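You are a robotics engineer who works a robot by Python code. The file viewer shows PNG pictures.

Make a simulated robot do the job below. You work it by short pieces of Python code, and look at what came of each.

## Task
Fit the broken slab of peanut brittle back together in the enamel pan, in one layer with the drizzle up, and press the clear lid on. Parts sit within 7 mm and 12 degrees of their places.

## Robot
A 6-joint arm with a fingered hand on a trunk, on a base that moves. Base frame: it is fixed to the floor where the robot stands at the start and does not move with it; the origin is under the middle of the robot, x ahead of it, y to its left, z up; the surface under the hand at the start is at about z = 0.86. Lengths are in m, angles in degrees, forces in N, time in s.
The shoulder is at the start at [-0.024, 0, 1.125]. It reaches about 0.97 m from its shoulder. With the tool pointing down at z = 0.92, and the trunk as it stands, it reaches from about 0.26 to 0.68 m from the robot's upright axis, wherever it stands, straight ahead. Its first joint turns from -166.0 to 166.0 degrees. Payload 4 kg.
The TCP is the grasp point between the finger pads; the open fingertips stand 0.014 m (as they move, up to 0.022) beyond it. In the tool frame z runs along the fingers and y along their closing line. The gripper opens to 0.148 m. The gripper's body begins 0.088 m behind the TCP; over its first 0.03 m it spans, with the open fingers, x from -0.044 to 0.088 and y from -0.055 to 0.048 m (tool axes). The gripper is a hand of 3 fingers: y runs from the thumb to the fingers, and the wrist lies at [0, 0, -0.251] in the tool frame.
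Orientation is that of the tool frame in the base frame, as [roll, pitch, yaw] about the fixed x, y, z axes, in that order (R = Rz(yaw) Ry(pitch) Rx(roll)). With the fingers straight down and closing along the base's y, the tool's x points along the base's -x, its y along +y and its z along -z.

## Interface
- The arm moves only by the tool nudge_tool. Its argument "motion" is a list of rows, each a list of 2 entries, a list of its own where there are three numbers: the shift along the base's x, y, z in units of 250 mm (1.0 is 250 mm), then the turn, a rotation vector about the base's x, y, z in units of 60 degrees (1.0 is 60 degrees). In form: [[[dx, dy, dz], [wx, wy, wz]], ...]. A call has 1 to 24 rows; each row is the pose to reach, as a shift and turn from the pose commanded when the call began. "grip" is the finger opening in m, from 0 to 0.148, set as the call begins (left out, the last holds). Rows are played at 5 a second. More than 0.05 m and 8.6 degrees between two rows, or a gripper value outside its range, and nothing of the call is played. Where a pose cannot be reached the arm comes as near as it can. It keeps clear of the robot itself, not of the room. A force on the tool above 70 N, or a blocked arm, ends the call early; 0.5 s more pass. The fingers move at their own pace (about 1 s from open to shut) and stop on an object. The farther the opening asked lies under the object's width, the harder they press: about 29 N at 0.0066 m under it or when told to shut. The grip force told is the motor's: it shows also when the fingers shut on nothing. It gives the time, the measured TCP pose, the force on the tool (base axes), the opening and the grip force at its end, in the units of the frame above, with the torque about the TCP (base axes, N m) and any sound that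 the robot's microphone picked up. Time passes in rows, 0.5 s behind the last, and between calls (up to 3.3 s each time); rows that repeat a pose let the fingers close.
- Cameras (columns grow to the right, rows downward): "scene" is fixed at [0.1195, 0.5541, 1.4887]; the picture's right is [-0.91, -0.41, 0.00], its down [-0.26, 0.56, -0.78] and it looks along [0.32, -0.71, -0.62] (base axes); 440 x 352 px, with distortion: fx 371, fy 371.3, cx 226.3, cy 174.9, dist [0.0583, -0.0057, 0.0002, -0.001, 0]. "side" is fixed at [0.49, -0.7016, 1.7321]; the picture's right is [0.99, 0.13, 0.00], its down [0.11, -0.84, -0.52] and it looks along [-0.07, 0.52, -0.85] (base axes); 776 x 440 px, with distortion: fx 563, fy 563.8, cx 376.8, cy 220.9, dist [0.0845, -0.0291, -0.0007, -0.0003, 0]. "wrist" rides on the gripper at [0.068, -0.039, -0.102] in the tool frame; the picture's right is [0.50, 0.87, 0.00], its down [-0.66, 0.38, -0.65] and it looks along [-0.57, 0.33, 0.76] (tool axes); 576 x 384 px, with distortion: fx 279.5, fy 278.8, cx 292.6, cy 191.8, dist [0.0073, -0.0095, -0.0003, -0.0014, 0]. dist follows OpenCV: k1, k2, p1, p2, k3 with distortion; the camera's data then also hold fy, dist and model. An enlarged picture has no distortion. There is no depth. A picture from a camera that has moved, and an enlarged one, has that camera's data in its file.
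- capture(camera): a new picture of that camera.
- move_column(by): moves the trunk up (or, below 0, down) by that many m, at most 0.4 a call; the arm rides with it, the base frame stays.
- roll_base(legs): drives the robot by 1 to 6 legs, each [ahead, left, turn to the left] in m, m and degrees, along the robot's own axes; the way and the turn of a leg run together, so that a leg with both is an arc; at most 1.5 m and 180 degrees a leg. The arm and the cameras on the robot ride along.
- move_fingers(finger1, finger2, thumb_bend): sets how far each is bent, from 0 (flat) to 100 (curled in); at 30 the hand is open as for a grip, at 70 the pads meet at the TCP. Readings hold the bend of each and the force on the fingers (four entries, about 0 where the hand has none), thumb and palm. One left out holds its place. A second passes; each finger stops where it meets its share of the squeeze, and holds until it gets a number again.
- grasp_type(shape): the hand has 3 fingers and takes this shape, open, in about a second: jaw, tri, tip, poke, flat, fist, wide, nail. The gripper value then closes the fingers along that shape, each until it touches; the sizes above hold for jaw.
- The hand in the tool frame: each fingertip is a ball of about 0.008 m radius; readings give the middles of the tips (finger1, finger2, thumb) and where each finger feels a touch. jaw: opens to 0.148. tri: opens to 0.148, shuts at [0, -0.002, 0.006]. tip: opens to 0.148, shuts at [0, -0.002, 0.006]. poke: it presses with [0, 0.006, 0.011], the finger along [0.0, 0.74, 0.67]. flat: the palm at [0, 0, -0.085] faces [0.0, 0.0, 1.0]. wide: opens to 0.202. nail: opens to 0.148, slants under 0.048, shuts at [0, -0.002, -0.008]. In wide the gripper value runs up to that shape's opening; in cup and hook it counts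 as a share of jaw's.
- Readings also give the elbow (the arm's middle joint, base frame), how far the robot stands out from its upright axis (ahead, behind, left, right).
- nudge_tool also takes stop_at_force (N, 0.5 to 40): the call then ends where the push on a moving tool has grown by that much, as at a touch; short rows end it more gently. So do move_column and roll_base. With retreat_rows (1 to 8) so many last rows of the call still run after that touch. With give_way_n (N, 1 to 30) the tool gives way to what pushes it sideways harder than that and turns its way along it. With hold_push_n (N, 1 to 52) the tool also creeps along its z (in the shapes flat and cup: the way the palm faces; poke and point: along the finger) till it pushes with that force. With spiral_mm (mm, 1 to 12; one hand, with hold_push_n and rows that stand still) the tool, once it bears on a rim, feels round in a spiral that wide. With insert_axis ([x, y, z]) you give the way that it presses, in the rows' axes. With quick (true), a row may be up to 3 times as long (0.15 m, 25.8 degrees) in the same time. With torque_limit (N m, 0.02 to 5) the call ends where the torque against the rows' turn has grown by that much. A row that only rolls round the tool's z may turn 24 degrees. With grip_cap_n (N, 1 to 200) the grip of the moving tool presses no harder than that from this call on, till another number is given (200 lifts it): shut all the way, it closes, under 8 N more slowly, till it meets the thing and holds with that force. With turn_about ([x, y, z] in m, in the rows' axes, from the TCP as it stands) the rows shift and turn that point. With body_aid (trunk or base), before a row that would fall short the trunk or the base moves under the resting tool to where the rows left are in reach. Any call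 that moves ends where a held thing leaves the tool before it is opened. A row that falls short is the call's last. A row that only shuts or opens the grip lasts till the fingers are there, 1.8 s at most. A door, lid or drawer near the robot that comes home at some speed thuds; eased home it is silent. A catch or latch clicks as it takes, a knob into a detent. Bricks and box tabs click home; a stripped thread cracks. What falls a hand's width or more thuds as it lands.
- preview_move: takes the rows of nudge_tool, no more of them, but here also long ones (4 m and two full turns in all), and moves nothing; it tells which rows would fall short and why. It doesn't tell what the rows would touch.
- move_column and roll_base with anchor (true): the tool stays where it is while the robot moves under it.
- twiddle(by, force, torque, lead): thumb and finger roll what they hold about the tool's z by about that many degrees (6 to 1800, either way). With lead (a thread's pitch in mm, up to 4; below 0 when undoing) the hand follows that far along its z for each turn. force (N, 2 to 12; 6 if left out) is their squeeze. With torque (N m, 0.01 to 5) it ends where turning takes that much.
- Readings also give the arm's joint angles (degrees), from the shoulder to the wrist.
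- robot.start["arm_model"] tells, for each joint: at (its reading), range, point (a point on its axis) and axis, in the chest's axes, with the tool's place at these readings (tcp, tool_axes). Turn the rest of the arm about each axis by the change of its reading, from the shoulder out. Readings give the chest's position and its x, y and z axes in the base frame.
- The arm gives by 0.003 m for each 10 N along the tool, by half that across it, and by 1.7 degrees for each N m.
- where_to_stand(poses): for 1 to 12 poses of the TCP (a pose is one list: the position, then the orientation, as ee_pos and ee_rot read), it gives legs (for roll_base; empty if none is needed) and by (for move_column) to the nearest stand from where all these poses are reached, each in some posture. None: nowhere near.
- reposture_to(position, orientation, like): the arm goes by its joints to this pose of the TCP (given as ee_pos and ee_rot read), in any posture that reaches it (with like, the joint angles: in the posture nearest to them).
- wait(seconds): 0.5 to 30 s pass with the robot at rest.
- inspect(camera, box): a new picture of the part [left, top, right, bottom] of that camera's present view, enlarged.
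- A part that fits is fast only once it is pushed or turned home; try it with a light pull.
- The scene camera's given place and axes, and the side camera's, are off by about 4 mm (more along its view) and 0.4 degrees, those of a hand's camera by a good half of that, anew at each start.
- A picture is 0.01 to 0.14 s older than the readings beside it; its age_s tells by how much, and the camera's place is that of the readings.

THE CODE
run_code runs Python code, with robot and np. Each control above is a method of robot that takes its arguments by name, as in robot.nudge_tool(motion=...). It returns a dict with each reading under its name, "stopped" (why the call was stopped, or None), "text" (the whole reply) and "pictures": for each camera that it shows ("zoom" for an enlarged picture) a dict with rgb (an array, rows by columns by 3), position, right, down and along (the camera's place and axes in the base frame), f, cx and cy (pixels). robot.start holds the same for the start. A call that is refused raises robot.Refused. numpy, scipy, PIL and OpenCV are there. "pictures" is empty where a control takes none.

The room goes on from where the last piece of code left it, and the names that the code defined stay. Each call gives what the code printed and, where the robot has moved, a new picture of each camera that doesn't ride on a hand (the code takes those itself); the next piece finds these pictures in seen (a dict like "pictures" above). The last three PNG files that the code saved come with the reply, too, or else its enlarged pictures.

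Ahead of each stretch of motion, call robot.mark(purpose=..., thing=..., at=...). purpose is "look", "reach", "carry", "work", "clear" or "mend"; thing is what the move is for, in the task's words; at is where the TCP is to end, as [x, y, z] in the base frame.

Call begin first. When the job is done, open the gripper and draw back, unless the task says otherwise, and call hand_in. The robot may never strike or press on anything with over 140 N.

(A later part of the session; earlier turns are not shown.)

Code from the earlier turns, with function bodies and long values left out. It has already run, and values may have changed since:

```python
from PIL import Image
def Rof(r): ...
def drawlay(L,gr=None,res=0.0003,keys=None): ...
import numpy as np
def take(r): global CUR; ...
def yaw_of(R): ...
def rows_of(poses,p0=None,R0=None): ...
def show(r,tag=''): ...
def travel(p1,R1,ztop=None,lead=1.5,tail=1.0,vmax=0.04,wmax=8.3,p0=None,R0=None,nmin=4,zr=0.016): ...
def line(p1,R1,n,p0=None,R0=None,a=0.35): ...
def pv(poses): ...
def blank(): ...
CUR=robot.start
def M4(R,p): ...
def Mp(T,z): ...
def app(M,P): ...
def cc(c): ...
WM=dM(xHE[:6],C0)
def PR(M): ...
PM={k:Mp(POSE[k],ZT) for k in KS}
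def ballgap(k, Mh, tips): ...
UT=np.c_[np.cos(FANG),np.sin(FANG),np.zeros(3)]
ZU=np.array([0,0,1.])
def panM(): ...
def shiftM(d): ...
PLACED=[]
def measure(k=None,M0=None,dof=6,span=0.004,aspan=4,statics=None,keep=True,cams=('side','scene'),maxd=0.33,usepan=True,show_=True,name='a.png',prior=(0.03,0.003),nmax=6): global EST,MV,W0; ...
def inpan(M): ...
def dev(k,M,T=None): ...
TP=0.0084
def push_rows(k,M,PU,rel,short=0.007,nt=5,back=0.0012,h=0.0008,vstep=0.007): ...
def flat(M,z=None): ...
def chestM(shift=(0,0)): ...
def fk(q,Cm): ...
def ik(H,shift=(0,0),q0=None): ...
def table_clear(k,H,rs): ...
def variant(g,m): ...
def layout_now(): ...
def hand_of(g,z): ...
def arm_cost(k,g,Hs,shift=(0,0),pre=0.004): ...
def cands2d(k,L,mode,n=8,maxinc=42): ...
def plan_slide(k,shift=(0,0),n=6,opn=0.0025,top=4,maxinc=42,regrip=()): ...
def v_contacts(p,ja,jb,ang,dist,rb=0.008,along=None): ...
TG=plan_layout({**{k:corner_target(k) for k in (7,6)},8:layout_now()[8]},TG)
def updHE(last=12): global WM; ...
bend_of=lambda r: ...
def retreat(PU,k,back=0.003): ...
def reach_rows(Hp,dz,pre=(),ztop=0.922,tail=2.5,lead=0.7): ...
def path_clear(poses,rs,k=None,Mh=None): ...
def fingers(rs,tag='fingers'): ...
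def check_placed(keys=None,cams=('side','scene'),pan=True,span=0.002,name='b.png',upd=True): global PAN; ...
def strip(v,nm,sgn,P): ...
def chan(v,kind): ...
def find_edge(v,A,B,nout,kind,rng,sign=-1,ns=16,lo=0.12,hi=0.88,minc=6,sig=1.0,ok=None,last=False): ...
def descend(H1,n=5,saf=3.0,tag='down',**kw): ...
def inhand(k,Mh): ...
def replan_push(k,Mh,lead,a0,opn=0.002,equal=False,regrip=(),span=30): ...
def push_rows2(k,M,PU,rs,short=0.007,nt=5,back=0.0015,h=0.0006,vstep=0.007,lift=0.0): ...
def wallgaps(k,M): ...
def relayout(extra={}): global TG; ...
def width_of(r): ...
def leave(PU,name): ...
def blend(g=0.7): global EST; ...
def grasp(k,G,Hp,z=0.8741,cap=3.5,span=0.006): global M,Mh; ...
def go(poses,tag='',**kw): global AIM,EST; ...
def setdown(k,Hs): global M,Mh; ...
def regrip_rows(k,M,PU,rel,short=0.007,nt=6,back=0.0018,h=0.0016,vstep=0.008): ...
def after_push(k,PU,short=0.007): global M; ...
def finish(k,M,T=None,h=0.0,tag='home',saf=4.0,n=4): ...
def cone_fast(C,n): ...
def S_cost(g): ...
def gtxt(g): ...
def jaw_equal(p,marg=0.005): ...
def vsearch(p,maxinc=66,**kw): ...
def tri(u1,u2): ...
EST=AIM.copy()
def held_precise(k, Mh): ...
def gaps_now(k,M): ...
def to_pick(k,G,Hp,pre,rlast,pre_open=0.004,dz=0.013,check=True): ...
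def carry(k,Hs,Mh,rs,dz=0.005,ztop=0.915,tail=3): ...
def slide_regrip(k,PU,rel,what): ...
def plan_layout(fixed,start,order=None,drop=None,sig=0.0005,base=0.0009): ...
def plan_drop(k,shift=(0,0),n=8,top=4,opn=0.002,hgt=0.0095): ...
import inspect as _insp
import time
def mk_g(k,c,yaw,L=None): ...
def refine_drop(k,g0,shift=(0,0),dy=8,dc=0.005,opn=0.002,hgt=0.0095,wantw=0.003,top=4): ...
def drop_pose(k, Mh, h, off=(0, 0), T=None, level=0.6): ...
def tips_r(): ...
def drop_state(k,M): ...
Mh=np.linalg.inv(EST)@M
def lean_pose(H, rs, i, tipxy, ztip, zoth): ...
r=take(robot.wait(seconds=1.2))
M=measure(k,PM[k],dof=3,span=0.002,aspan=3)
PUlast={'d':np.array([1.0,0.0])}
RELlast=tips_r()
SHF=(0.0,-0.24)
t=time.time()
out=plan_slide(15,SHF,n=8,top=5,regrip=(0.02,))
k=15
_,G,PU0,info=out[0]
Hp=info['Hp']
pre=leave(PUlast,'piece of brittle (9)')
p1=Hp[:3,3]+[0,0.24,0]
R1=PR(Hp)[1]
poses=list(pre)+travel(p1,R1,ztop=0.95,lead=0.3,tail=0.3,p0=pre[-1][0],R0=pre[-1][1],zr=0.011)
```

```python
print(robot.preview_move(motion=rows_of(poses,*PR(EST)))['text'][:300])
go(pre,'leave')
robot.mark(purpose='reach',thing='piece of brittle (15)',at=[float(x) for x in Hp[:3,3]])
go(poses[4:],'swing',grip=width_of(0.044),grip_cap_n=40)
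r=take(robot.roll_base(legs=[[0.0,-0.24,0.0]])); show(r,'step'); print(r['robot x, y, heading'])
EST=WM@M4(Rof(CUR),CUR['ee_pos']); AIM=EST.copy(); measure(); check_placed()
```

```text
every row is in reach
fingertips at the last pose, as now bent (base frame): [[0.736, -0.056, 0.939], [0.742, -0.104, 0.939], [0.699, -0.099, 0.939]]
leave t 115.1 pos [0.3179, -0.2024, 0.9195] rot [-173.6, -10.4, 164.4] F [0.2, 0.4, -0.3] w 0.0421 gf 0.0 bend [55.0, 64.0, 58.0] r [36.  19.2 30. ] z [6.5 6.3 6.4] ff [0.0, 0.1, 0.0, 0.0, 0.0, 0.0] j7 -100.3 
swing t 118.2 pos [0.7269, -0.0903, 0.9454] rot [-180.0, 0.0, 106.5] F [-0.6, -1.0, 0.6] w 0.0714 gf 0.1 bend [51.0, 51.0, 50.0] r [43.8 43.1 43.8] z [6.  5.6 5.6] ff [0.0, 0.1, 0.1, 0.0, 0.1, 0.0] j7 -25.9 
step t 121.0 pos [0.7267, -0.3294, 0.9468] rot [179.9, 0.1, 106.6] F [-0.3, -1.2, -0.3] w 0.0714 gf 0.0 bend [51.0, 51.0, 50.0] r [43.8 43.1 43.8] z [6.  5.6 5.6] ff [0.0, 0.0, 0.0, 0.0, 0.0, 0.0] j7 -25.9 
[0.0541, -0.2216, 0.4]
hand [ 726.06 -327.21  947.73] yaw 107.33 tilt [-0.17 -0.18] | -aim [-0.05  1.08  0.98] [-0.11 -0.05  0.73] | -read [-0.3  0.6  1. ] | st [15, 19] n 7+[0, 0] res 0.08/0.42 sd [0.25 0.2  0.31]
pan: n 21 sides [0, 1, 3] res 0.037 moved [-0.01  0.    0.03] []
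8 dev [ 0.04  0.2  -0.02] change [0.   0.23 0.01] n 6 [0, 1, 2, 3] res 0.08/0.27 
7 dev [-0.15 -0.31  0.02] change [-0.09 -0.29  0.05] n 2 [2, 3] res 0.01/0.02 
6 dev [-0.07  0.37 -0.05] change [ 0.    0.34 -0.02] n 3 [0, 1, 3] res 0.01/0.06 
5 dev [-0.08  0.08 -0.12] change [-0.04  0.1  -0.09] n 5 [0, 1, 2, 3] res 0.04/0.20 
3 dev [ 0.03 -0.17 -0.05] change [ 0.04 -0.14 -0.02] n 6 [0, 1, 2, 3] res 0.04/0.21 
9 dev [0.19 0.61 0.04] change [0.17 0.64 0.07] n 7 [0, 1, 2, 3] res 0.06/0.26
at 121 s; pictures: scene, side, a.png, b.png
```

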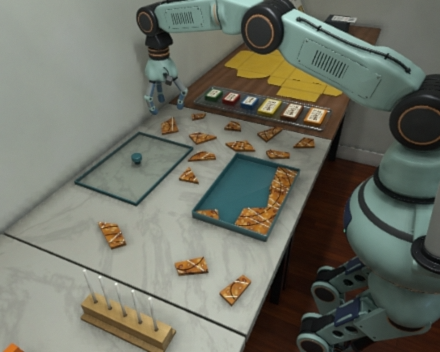

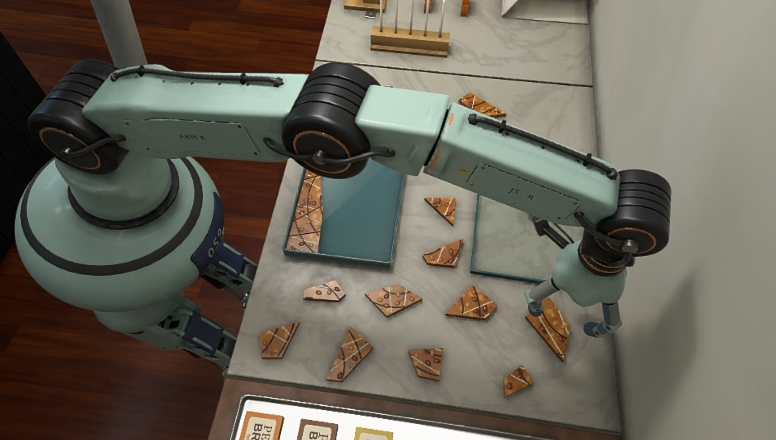

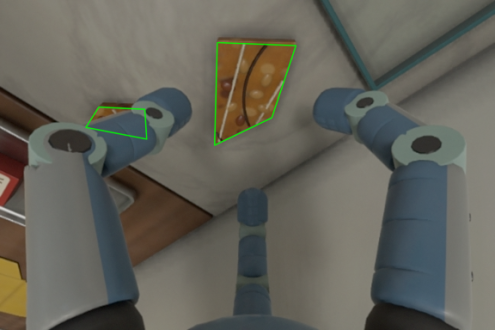

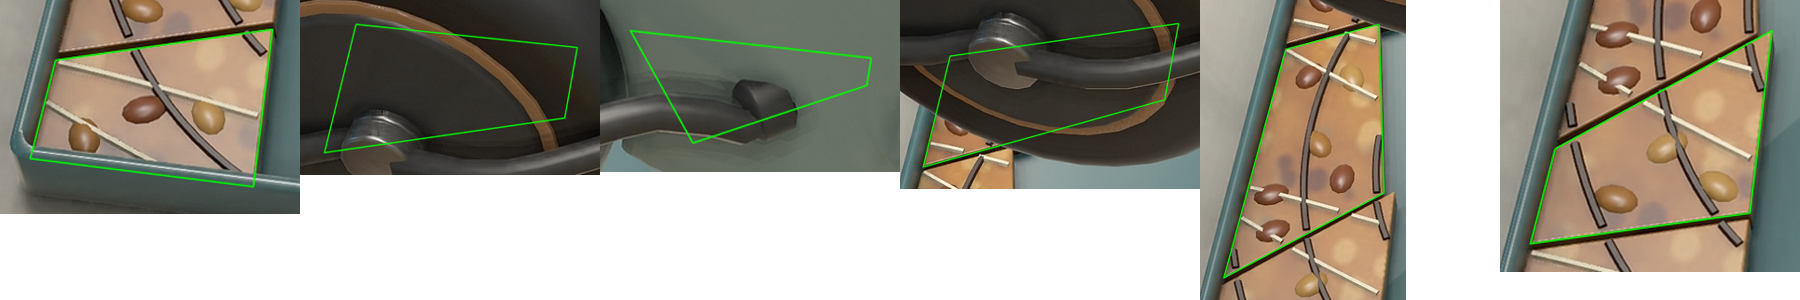

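```python
for o in (8,7,6,5,3): PM[o]=panM()@Mp(TG[o],TP)
_cp=check_placed
def check_placed(keys=None,thr=0.45,**kw):
    old={o:PM[o].copy() for o in PLACED}; _cp(keys,**kw)
    for o in PLACED:
        d=dev(o,PM[o])-dev(o,old[o])
        if np.abs(d).max()<thr: PM[o]=old[o]
        else: print('  updated',o)
robot.mark(purpose='reach',thing='piece of brittle (15)',at=[float(x) for x in Hp[:3,3]])
blend(0.8); go(line(Hp[:3,3]+[0,0,0.013],PR(Hp)[1],4),'over'); measure(show_=False)
grasp(k,G,Hp,z=0.8742,cap=2.6)
```

```text
over t 122.2 pos [0.7263, -0.3335, 0.8875] rot [-180.0, 0.0, 105.6] F [0.1, 0.0, -0.2] w 0.0714 gf 0.1 bend [51.0, 51.0, 50.0] r [43.8 43.1 43.8] z [6.  5.6 5.6] ff [0.0, 0.0, 0.0, 0.1, 0.0, 0.1] j7 -25.1 
hand [ 727.02 -332.3   888.02] yaw 105.62 tilt [-0.11  0.09] | -aim [-0.67 -3.18 -0.3 ] [-0.11  0.09 -0.7 ] | -read [ 0.5 -1.   0.5] | st [15, 19] n 5+[0, 0] res 0.03/0.08 sd [0.09 0.09 0.18]
down t 123.9 pos [0.7282, -0.3298, 0.8746] rot [-180.0, 0.1, 106.2] F [-0.9, 0.9, 0.7] w 0.0722 gf 0.1 bend [51.0, 50.0, 50.0] r [43.8 43.1 43.8] z [6.  5.6 5.6] ff [0.5, 0.1, 0.0, 0.1, 0.0, 0.1] j7 -25.4 STOP stopped in row 5: the force on the tool changed by as much as was asked; the commanded pose now lies on the row's line, as far along as the tool got
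close t 125.1 pos [0.7275, -0.3297, 0.8749] rot [-180.0, 0.0, 106.2] F [0.1, 0.0, -0.4] w 0.0594 gf 2.7 bend [54.0, 54.0, 54.0] r [36.7 36.9 37.9] z [6.5 6.1 5.5] ff [2.5, 1.8, 0.0, 0.1, 2.7, 0.0] j7 -25.4 
hand [ 728.64 -328.88  875.54] yaw 106.05 tilt [0.01 0.06] | -aim [0.94 0.24 1.34] [ 0.01  0.06 -0.28] | -read [ 1.2 -0.4  0.7] | st [19] n 0+[5, 8] res 0.03/0.21 sd [0.15 0.17 0.26]
 piece 15: ztop 869.27 tilt [-0.12 -0.19] sd [0.21 0.31 0.12 0.12 0.14 0.15]
in hand [ 0.38 -4.61  6.27] [179.87   0.25 106.45] tips (array([5.76, 6.76, 7.07]), array([-0.2 , -0.02,  0.89]))
shift [0.56 1.65 0.15] -0.4
at 125 s; pictures: scene, side, a.png
```

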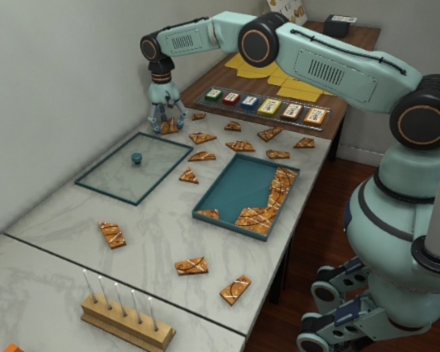

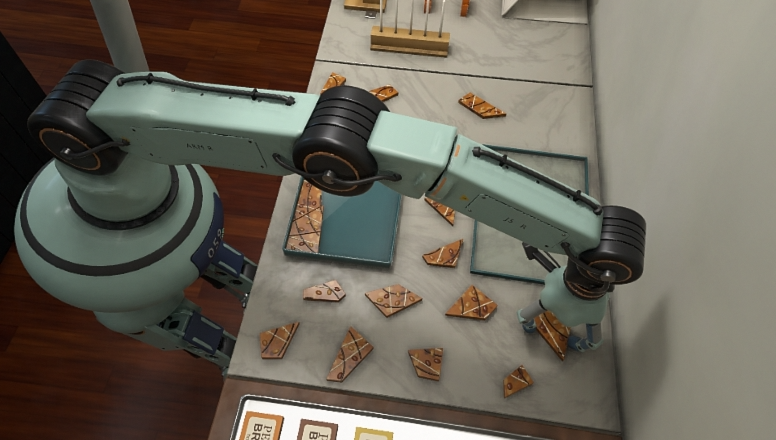

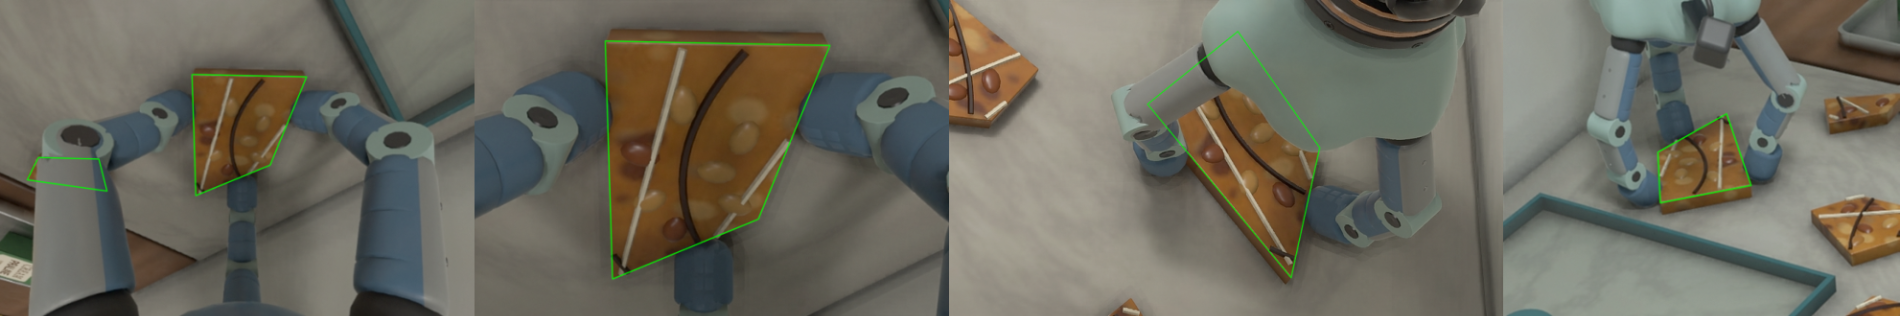

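```python
H0,rel,PU=replan_push(k,Mh,2,65,equal=True,regrip=(0.02,))
Hs=panM()@shiftM(-PU['d']*(PU['s']+0.002))@H0
blend(0.4); r=carry(k,Hs,Mh,rel)
M=measure(k,lambda E:E@Mh); Mh=np.linalg.inv(EST)@M; inhand(k,Mh); print(dev(k,M),gaps_now(k,M))
```

```text
touch radii [40.3 38.8 38.9] [2 1 0] marg [16. 26. 20.] release [41.5 41.5 41.5]
cost 29 rp [41.5 41.5 41.5] dphi 0 tilt 16 dir 55 s 32 cone 1 w 0.41 wall 3.0 obs 6.2 mid 1.7 mg 13 pc 16.7
16 clear [131 132 127 113 109 106  71  37  18  18  18  18  21  18   8   6]
carry t 128.7 pos [0.3866, -0.2027, 0.8842] rot [-179.9, -0.1, 155.6] F [0.6, 0.3, 0.3] w 0.0584 gf 2.7 bend [54.0, 54.0, 54.0] r [36.7 36.6 37.9] z [6.5 6.2 5.5] ff [1.8, 1.7, 0.0, 0.0, 2.9, 0.1] j7 -61.8 
hand [ 386.96 -201.1   884.35] yaw 155.69 tilt [-0.01  0.33] | -aim [0.95 2.18 0.09] [-0.01  0.33  0.03] | -read [1.  0.6 0.2] | st [13, 11, 10, 6, 14] n 14+[5, 9] res 0.03/0.21 sd [0.1  0.1  0.12]
 piece 15: ztop 877.97 tilt [-0.53  0.35] sd [0.22 0.15 0.09 0.09 0.08 0.09]
in hand [ 0.56 -4.82  6.4 ] [179.67  -0.41 106.49] tips (array([5.89, 6.68, 6.97]), array([0.2 , 0.29, 0.61]))
[-2.018e+01 -2.993e+01 -1.000e-02] ({}, {('y', 1): [30.28, 30.37]})
at 129 s; pictures: scene, side, a.png
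```

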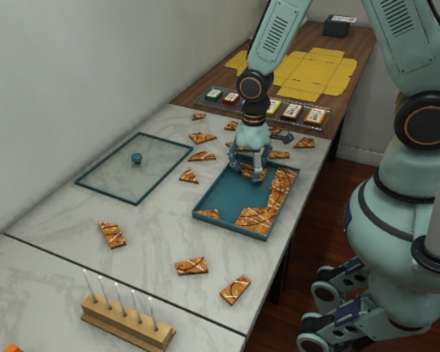

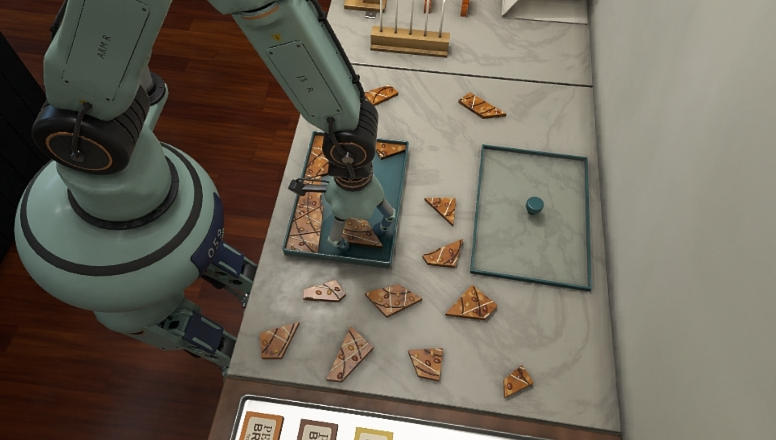

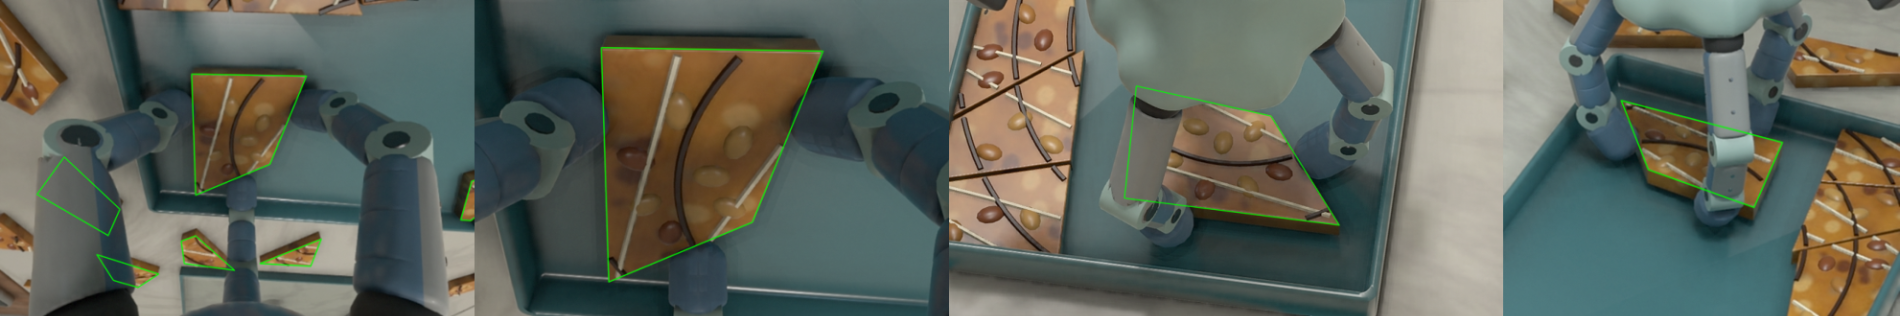

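```python
setdown(k,Hs)
rows=push_rows2(k,M,PU,rel); print(len(rows))
```

```text
set t 129.7 pos [0.3867, -0.2045, 0.8798] rot [-179.8, -0.2, 155.5] F [0.3, 0.1, -0.6] w 0.0584 gf 3.0 bend [54.0, 54.0, 54.0] r [36.7 36.6 37.9] z [6.5 6.2 5.5] ff [1.9, 1.7, 0.1, 0.1, 2.9, 0.1] j7 -62.3 
hand [ 386.92 -203.56  880.44] yaw 155.62 tilt [0.06 0.37] | -aim [ 0.92 -0.28  1.36] [ 0.06  0.37 -0.04] | -read [ 0.7 -0.3  0.7] | st [13, 11, 10, 14] n 12+[5, 8] res 0.05/0.20 sd [0.13 0.1  0.17]
 piece 15: ztop 873.94 tilt [0. 0.] sd [0.1  0.09 0.09 0.11]
in hand [ 0.53 -4.86  6.51] [179.68   0.2  106.45] tips (array([5.95, 6.68, 6.91]), array([0.16, 0.07, 1.07]))
[-20.17 -27.44  -0.03]
clear wall [5.1 5.6 5.6 5.2 4.7 4.5 5.6 6.4 2.5 1.7 1.7] laid 10.5 to piece [[1.1, 2.7, 2.4], [1.2, 2.9, 3.1], [1.3, 2.9, 5.3], [1.4, 2.5, 8.2], [1.6, 2.1, 11.5], [1.6, 1.9, 12.9]]
10
at 130 s; pictures: scene, side, a.png
```

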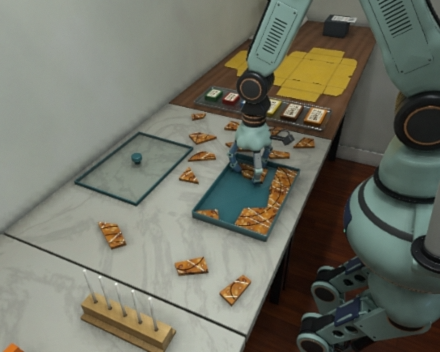

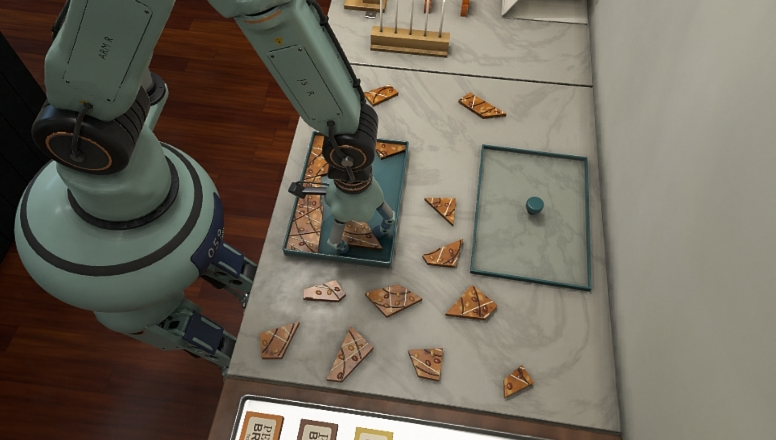

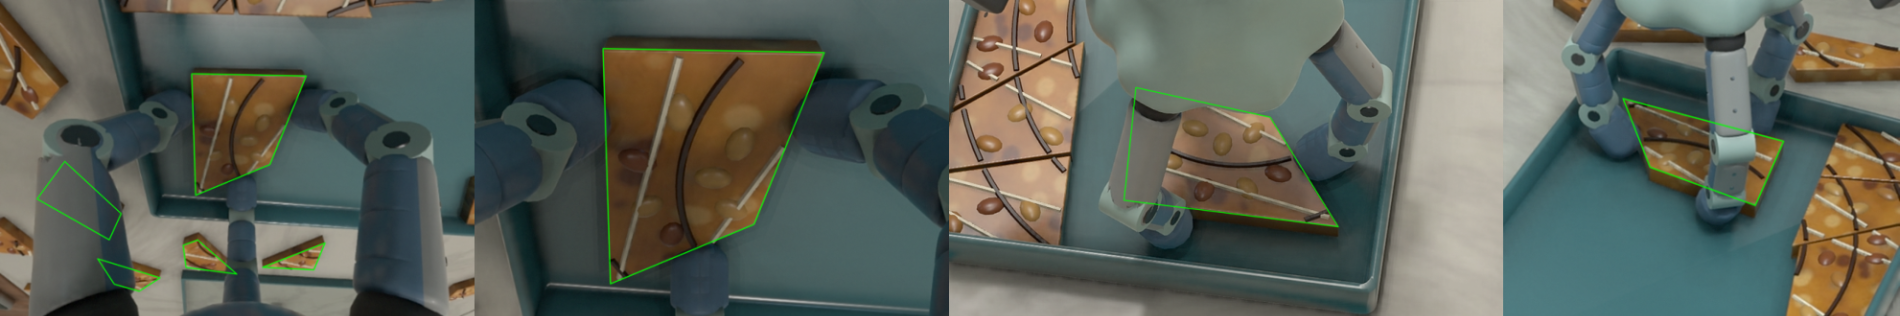

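```python
PU['tilt']=18; rows=push_rows2(k,M,PU,rel)
robot.mark(purpose='work',thing='slide piece of brittle (15) against the end wall and piece 8',at=[float(x) for x in (panM()@PU['H'])[:3,3]])
go([PR(EST)]+rows,'push',grip=width_of(rel[0]),stop_at_force=6); after_push(k,PU); print(gaps_now(k,M))
```

```text
clear wall [5.1 5.7 5.5 4.9 4.3 4.  5.2 8.4 4.7 3.8 3.8] laid 10.5 to piece [[1.1, 2.7, 2.4], [1.2, 2.9, 3.2], [1.3, 2.9, 5.8], [1.4, 2.5, 9.2], [1.6, 2.1, 13.0], [1.6, 1.9, 14.7]]
push t 133.2 pos [0.3689, -0.2249, 0.8865] rot [-162.2, 0.6, 155.7] F [0.9, 0.2, 1.7] w 0.066 gf 0.2 bend [52.0, 52.0, 52.0] r [41.6 42.  42. ] z [5.5 5.8 6.4] ff [1.0, 0.1, 0.0, 0.0, 0.0, 0.0] j7 -28.8 
hand [ 369.34 -223.68  886.68] yaw 155.64 tilt [-16.36   6.81] | -aim [ 0.21 -0.35 -0.34] [ 0.04 -0.61  0.07] | -read [ 0.5 -0.2  0.2] | st [12, 13, 11, 10] n 16+[4, 10] res 0.04/0.22 sd [0.07 0.08 0.1 ]
 piece 15: ztop 873.00 tilt [0. 0.] sd [0.09 0.07 0.08]
[-3.95 -5.72  0.36] (array([7.92, 8.41, 9.  ]), array([ 1.81,  2.2 , 20.36]))
({}, {('y', 1): [5.85, 6.5]})
at 133 s; pictures: scene, side, a.png
```

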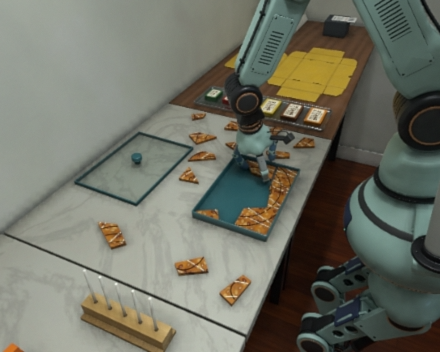

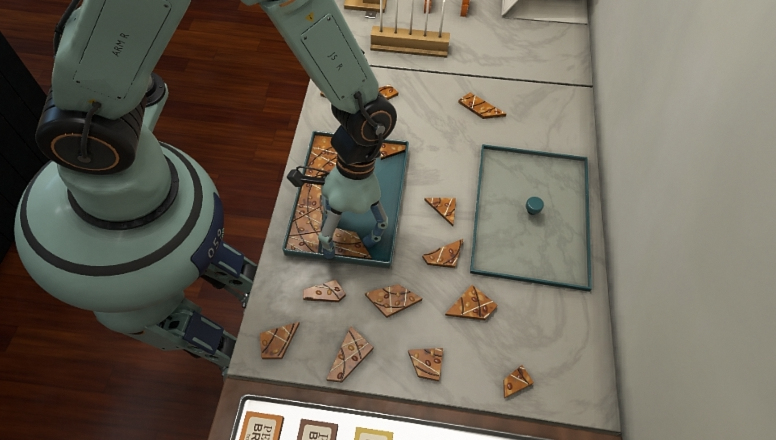

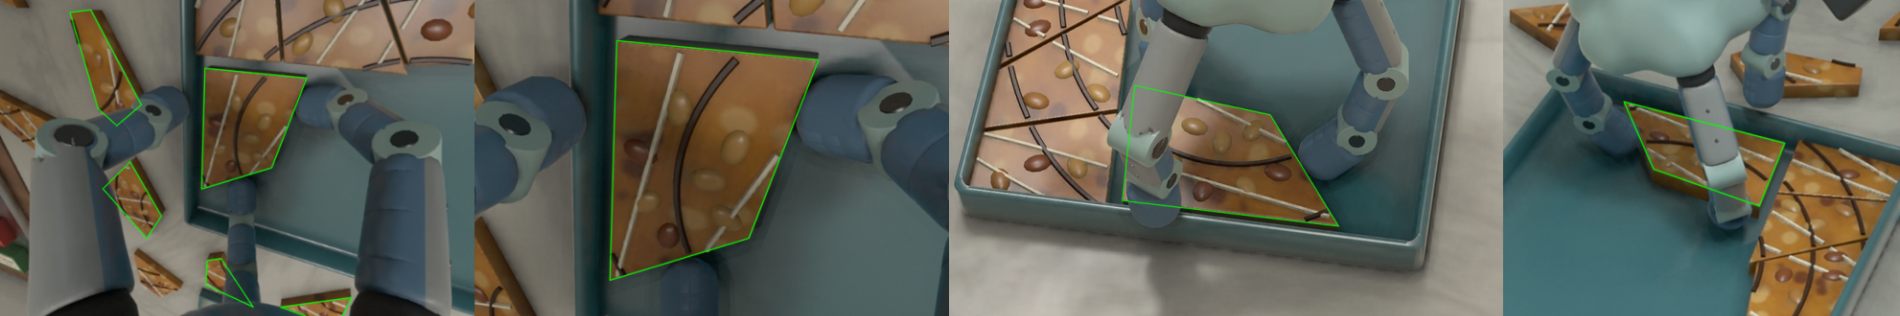

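```python
print(CUR.get('touch'))
T=np.array(TG[k]); T[1]+=0.0003; T[2]+=0.0001
finish(k,M,T=T,h=0.0003)
M=measure(k,panM()@Mp(TG[k],TP),dof=3,span=0.002,aspan=2); print(dev(k,M),gaps_now(k,M))
```

```text
[[0.0336, 0.0238, 0.0155], None, None]
home t 134.4 pos [0.3638, -0.2273, 0.8867] rot [-162.2, 0.6, 155.7] F [0.1, 0.5, 2.5] w 0.0668 gf 0.0 bend [52.0, 52.0, 52.0] r [42.  40.7 42. ] z [5.4 5.7 6.4] ff [2.2, 0.0, 0.1, 0.0, 0.1, 0.0] j7 -28.5 
hand [ 364.7  -228.2   886.06] yaw 155.68 tilt [-16.42   6.78] | -aim [-0.38  1.27 -0.92] [-0.05 -0.02  0.4 ] | -read [ 0.9 -0.6 -0.7] | st [12, 13, 11, 10] n 18+[4, 8] res 0.04/0.18 sd [0.07 0.09 0.11]
 piece 15: ztop 873.00 tilt [0. 0.] sd [0.09 0.07 0.08]
[ 0.34 -0.96 -0.02] ({8: np.float64(1.49), 9: np.float64(1.48)}, {('y', 1): [1.33, 1.39]})
at 134 s; pictures: scene, side, a.png
```

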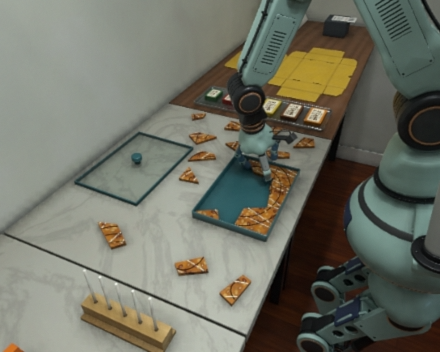

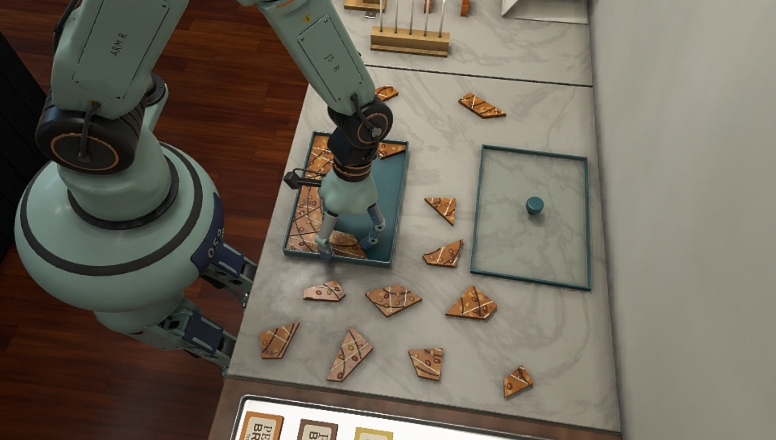

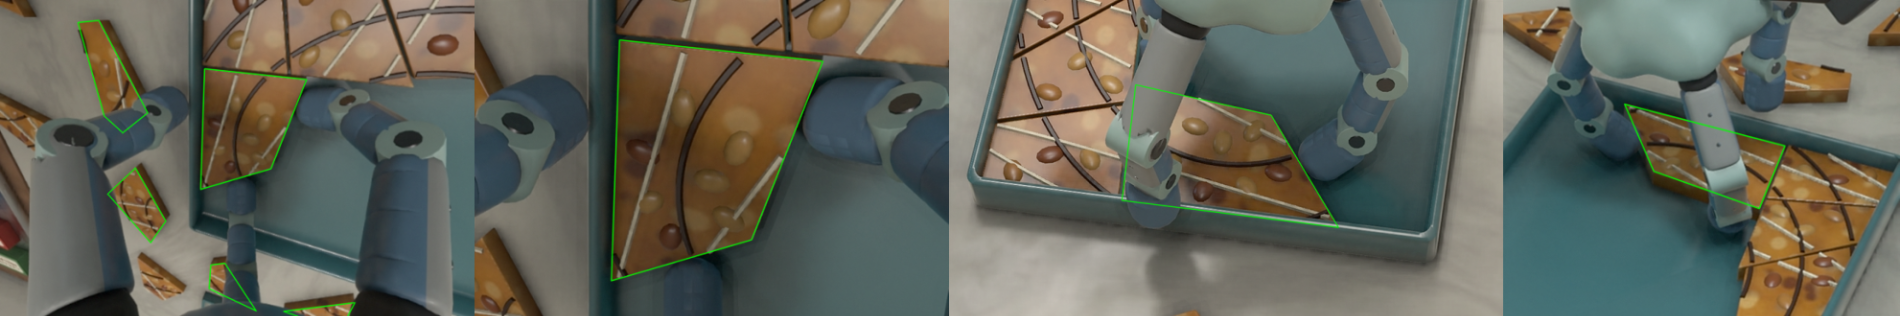

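```python
T=np.array(inpan(M)); T[2]+=0.0013; T[1]+=0.0002
finish(k,M,T=T,h=0.0008,n=2)
M=measure(k,panM()@Mp(TG[k],TP),dof=3,span=0.002,aspan=2); print(dev(k,M),gaps_now(k,M))
```

```text
home t 135.0 pos [0.3631, -0.2318, 0.8861] rot [-162.2, 0.6, 155.7] F [0.3, 0.9, -0.1] w 0.0667 gf 0.0 bend [52.0, 52.0, 52.0] r [41.3 42.8 42. ] z [6.1 6.3 6.4] ff [0.5, 0.1, 0.0, 0.0, 0.0, 0.0] j7 -29.0 
hand [ 364.41 -230.88  886.76] yaw 155.66 tilt [-16.33   6.84] | -aim [-0.08 -1.38 -0.1 ] [ 0.08  0.06 -0.03] | -read [ 1.  -0.8  0.1] | st [12, 13, 11, 10] n 19+[4, 8] res 0.05/0.25 sd [0.08 0.09 0.11]
 piece 15: ztop 873.00 tilt [0. 0.] sd [0.1  0.08 0.08]
[ 1.09  0.45 -0.13] ({8: np.float64(0.64), 9: np.float64(0.67)}, {('y', 1): [-0.03, -0.12]})
at 135 s; pictures: scene, side, a.png
```

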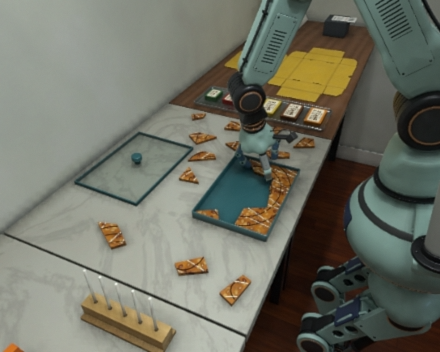

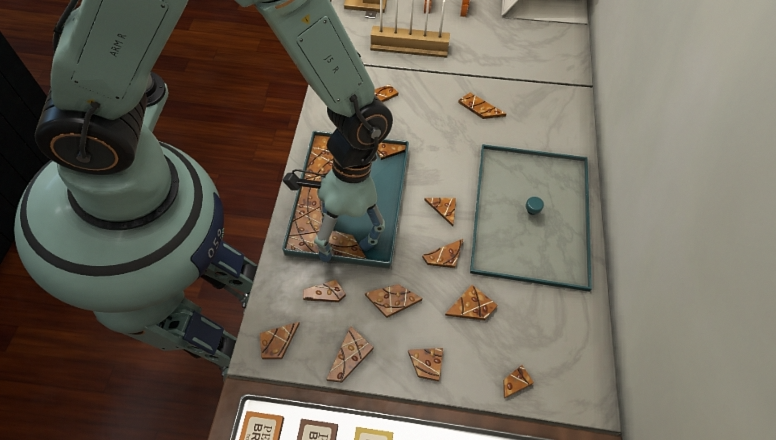

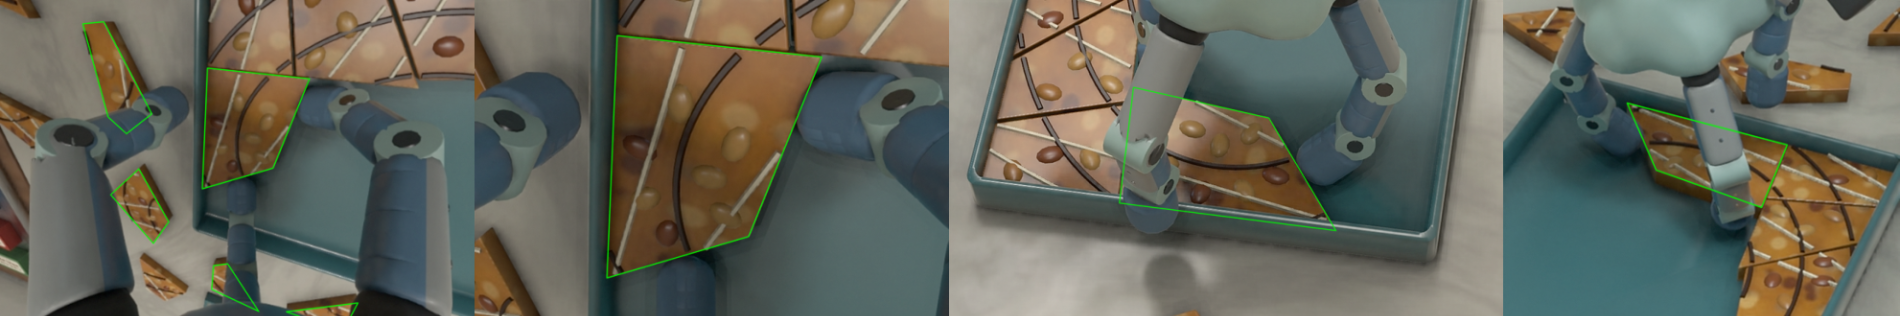

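```python
PM[k]=flat(M); PLACED.append(k); PUlast=PU; RELlast=rel.copy(); relayout()
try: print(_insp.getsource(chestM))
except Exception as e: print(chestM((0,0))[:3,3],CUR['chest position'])
t=time.time(); out=plan_slide(14,(0,0),n=8,top=6,regrip=(0.02,)); print(time.time()-t); blank()
```

```text
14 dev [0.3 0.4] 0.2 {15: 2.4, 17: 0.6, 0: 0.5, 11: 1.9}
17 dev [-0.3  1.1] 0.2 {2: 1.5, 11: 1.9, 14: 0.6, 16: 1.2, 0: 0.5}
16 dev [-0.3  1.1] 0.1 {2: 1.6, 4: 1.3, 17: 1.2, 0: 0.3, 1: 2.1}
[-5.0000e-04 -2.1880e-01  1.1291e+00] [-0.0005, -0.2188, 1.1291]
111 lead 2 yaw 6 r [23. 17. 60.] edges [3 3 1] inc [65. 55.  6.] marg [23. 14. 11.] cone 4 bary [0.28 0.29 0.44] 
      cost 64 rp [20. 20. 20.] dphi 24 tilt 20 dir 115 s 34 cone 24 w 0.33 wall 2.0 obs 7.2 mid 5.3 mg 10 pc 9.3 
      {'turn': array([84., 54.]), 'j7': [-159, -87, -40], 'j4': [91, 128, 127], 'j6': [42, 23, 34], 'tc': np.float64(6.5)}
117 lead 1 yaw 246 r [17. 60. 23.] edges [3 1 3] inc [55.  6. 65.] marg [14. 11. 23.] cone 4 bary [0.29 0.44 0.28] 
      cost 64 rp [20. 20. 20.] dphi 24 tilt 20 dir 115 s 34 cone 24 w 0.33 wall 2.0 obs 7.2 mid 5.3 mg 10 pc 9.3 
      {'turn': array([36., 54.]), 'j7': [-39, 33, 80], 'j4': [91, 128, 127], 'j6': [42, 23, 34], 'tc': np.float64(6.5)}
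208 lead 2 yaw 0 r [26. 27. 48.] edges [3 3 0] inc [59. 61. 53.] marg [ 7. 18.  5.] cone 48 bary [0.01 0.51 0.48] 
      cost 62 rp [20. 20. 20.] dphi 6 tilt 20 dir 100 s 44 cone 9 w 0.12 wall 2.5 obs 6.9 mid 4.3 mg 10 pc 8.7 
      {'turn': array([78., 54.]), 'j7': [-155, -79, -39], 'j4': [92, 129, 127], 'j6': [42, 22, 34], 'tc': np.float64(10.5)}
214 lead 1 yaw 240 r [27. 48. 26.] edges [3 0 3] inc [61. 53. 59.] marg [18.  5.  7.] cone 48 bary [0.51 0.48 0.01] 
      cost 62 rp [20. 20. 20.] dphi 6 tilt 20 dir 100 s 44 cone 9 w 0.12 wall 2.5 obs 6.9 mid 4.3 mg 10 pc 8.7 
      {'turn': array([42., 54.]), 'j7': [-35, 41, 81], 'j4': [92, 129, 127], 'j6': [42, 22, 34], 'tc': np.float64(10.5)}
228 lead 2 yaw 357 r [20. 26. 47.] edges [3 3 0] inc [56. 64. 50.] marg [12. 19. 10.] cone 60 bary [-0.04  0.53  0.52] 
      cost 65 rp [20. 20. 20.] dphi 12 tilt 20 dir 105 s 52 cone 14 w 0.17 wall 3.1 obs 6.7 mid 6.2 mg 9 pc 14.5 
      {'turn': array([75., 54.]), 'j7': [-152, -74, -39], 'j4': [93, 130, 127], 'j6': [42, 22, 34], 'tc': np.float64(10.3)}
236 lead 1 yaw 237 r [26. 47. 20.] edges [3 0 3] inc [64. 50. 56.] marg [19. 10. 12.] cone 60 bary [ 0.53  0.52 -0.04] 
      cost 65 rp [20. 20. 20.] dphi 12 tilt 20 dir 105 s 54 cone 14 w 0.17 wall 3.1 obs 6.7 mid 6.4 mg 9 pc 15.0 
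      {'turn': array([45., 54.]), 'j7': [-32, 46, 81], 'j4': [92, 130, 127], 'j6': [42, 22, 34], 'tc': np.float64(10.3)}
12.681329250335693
at 135 s; pictures: z.png
```

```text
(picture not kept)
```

```python
k=14; _,G,PU0,info=out[1]
def showplan(k,G,PU,name='a.png'):
    L=layout_now(); L2=dict(L); T=np.array(L[k]); T[1:]-=PU['d']*PU['s']; L2[k]=tuple(T); g=dict(B=G['B']-PU['d']*PU['s'],c=G['c']-PU['d']*PU['s'])
    B=app(PU['H'],UT*np.broadcast_to(PU['rp'],3)[:,None]+ZU*0.006)
    a=drawlay(L2,{k:g},keys=PLACED+[k],res=0.0005); b=drawlay(L,{k:dict(B=B[:,:2],c=PU['H'][:2,3])},keys=PLACED+[k],res=0.0005); print(np.round(B*1000,1))
    Image.fromarray(np.hstack([a,b])).save(name)
showplan(k,G,PU0); print(PU0.keys())
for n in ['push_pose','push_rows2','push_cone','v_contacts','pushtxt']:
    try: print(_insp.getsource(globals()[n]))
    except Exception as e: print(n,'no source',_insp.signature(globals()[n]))
```

```text
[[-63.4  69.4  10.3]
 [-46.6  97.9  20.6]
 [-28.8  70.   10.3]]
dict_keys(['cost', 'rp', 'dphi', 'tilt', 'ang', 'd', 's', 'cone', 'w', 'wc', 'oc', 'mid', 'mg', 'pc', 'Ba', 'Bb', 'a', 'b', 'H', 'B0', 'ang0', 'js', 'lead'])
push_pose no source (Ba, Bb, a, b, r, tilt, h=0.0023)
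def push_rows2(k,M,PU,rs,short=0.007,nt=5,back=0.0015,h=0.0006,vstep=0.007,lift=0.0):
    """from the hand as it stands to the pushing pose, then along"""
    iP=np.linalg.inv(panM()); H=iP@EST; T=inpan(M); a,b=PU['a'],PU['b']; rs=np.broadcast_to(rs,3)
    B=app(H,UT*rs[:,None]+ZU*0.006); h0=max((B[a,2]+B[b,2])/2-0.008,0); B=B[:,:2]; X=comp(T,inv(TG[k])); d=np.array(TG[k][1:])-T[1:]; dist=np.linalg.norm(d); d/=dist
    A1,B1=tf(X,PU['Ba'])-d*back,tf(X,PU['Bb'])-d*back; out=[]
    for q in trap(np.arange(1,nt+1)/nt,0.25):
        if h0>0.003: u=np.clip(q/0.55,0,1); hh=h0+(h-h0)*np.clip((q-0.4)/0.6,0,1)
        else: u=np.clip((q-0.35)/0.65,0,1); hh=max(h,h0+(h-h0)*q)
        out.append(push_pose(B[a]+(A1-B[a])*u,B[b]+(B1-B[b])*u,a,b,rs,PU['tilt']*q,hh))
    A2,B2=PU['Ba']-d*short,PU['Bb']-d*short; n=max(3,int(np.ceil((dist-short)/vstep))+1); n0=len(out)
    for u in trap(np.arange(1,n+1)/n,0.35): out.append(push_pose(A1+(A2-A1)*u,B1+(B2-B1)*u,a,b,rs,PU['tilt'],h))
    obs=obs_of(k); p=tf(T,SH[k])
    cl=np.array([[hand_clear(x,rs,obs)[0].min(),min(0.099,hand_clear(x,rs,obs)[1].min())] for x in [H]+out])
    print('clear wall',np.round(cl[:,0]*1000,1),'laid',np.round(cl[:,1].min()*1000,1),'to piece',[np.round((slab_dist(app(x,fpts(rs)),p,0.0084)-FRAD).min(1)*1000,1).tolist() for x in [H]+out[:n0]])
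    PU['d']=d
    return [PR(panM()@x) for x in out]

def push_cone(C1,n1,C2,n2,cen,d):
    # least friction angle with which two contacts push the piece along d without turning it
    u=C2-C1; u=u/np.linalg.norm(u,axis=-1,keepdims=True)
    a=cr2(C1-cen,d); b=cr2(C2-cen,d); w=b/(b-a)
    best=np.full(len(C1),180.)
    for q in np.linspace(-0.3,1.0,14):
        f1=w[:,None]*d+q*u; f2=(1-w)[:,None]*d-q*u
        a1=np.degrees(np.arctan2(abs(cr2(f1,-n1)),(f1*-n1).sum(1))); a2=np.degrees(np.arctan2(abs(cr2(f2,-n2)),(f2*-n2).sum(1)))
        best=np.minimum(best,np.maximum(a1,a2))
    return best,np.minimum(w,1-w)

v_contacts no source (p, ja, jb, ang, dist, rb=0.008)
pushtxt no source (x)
at 135 s; pictures: a.png
```

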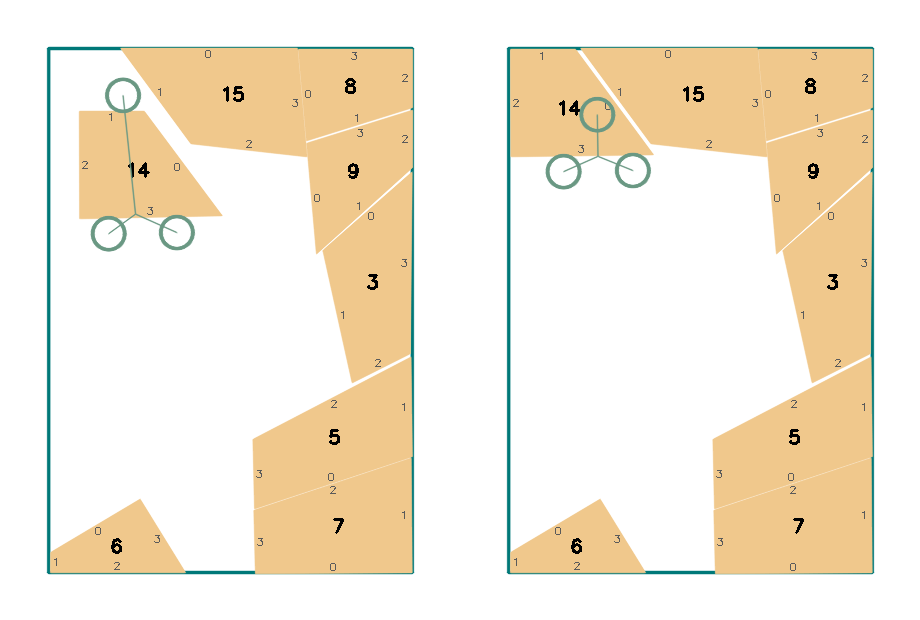

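```python
Hp=info['Hp']; r1=G['r']+0.0032/np.cos(np.radians(G['inc'])); print(np.round(r1*1000,1),np.round(Hp[:3,3],4),yaw_of(PR(Hp)[1]),table_clear(k,Hp,r1))
pre=leave(PUlast,'piece of brittle (15)'); poses=reach_rows(Hp,0.017,pre,ztop=0.915,lead=0.3,tail=2); print(len(poses),path_clear(poses,RELlast))
go(pre,'leave')
robot.mark(purpose='reach',thing='piece of brittle (14)',at=[float(x) for x in Hp[:3,3]])
go(poses[4:],'over',grip_cap_n=40); fingers(r1)
measure(); check_placed()
```

```text
[22.2 62.9 30.2] [ 0.5809 -0.3012  0.8753] 119.71029524555013 0.005957664788083447
14 [ 5  9 18 28 31 23 20 18 21 46 60 77 78 77]
leave t 136.3 pos [0.3667, -0.2291, 0.9202] rot [-167.5, 0.3, 155.7] F [-0.4, 0.1, 0.2] w 0.0663 gf 0.0 bend [52.0, 52.0, 52.0] r [41.2 42.8 42. ] z [5.3 6.3 6.4] ff [0.1, 0.0, 0.0, 0.1, 0.0, 0.1] j7 -40.3 
over t 138.6 pos [0.5815, -0.3019, 0.8937] rot [-179.8, -0.4, 119.4] F [-0.3, -1.2, -1.4] w 0.0663 gf 0.1 bend [52.0, 52.0, 52.0] r [41.2 42.8 42. ] z [5.3 6.3 6.4] ff [0.1, 0.1, 0.0, 0.0, 0.0, 0.1] j7 -39.4 
fingers t 139.5 pos [0.5814, -0.3019, 0.894] rot [-179.9, -0.3, 119.4] F [-0.6, -1.3, 0.4] w 0.0327 gf 0.0 bend [62.0, 40.0, 57.0] r [22.5 63.  31.2] z [6.5 6.6 5.8] ff [0.1, 0.0, 0.0, 0.0, 0.0, 0.0] j7 -39.4 
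   asked r [22.2 62.9 30.2] bend [62.3 40.3 58. ]
hand [ 581.3  -302.14  893.34] yaw 119.52 tilt [0.22 0.3 ] | -aim [ 0.42 -0.97  1.02] [ 0.22  0.3  -0.19] | -read [ 0.2 -1.3 -0.2] | st [14, 18, 19] n 15+[0, 0] res 0.04/0.17 sd [0.15 0.09 0.16]
pan: n 32 sides [0, 1, 2, 3] res 0.038 moved [ 0.04 -0.02 -0.02] []
8 dev [0.22 0.26 0.01] change [ 0.23  0.26 -0.01] n 6 [0, 1, 2, 3] res 0.08/0.22 
7 dev [ 0.02 -0.03 -0.01] change [-0.07 -0.03 -0.03] n 6 [0, 1, 2, 3] res 0.10/0.19 
6 dev [-0.02  0.13 -0.17] change [-0.11  0.18 -0.19] n 7 [0, 1, 3] res 0.06/0.18 
5 dev [ 0.03 -0.04 -0.02] change [-0.04 -0.04 -0.04] n 7 [0, 1, 2, 3] res 0.08/0.24 
3 dev [ 0.06 -0.15 -0.01] change [ 0.03 -0.16 -0.03] n 6 [0, 1, 2, 3] res 0.05/0.21 
9 dev [0.01 0.02 0.01] change [ 0.    0.01 -0.01] n 7 [0, 1, 2, 3] res 0.06/0.27 
15 dev [-0.11  0.02 -0.02] change [-0.1   0.04 -0.04] n 9 [0, 1, 2, 3] res 0.08/0.24
at 140 s; pictures: scene, side, a.png, b.png
```

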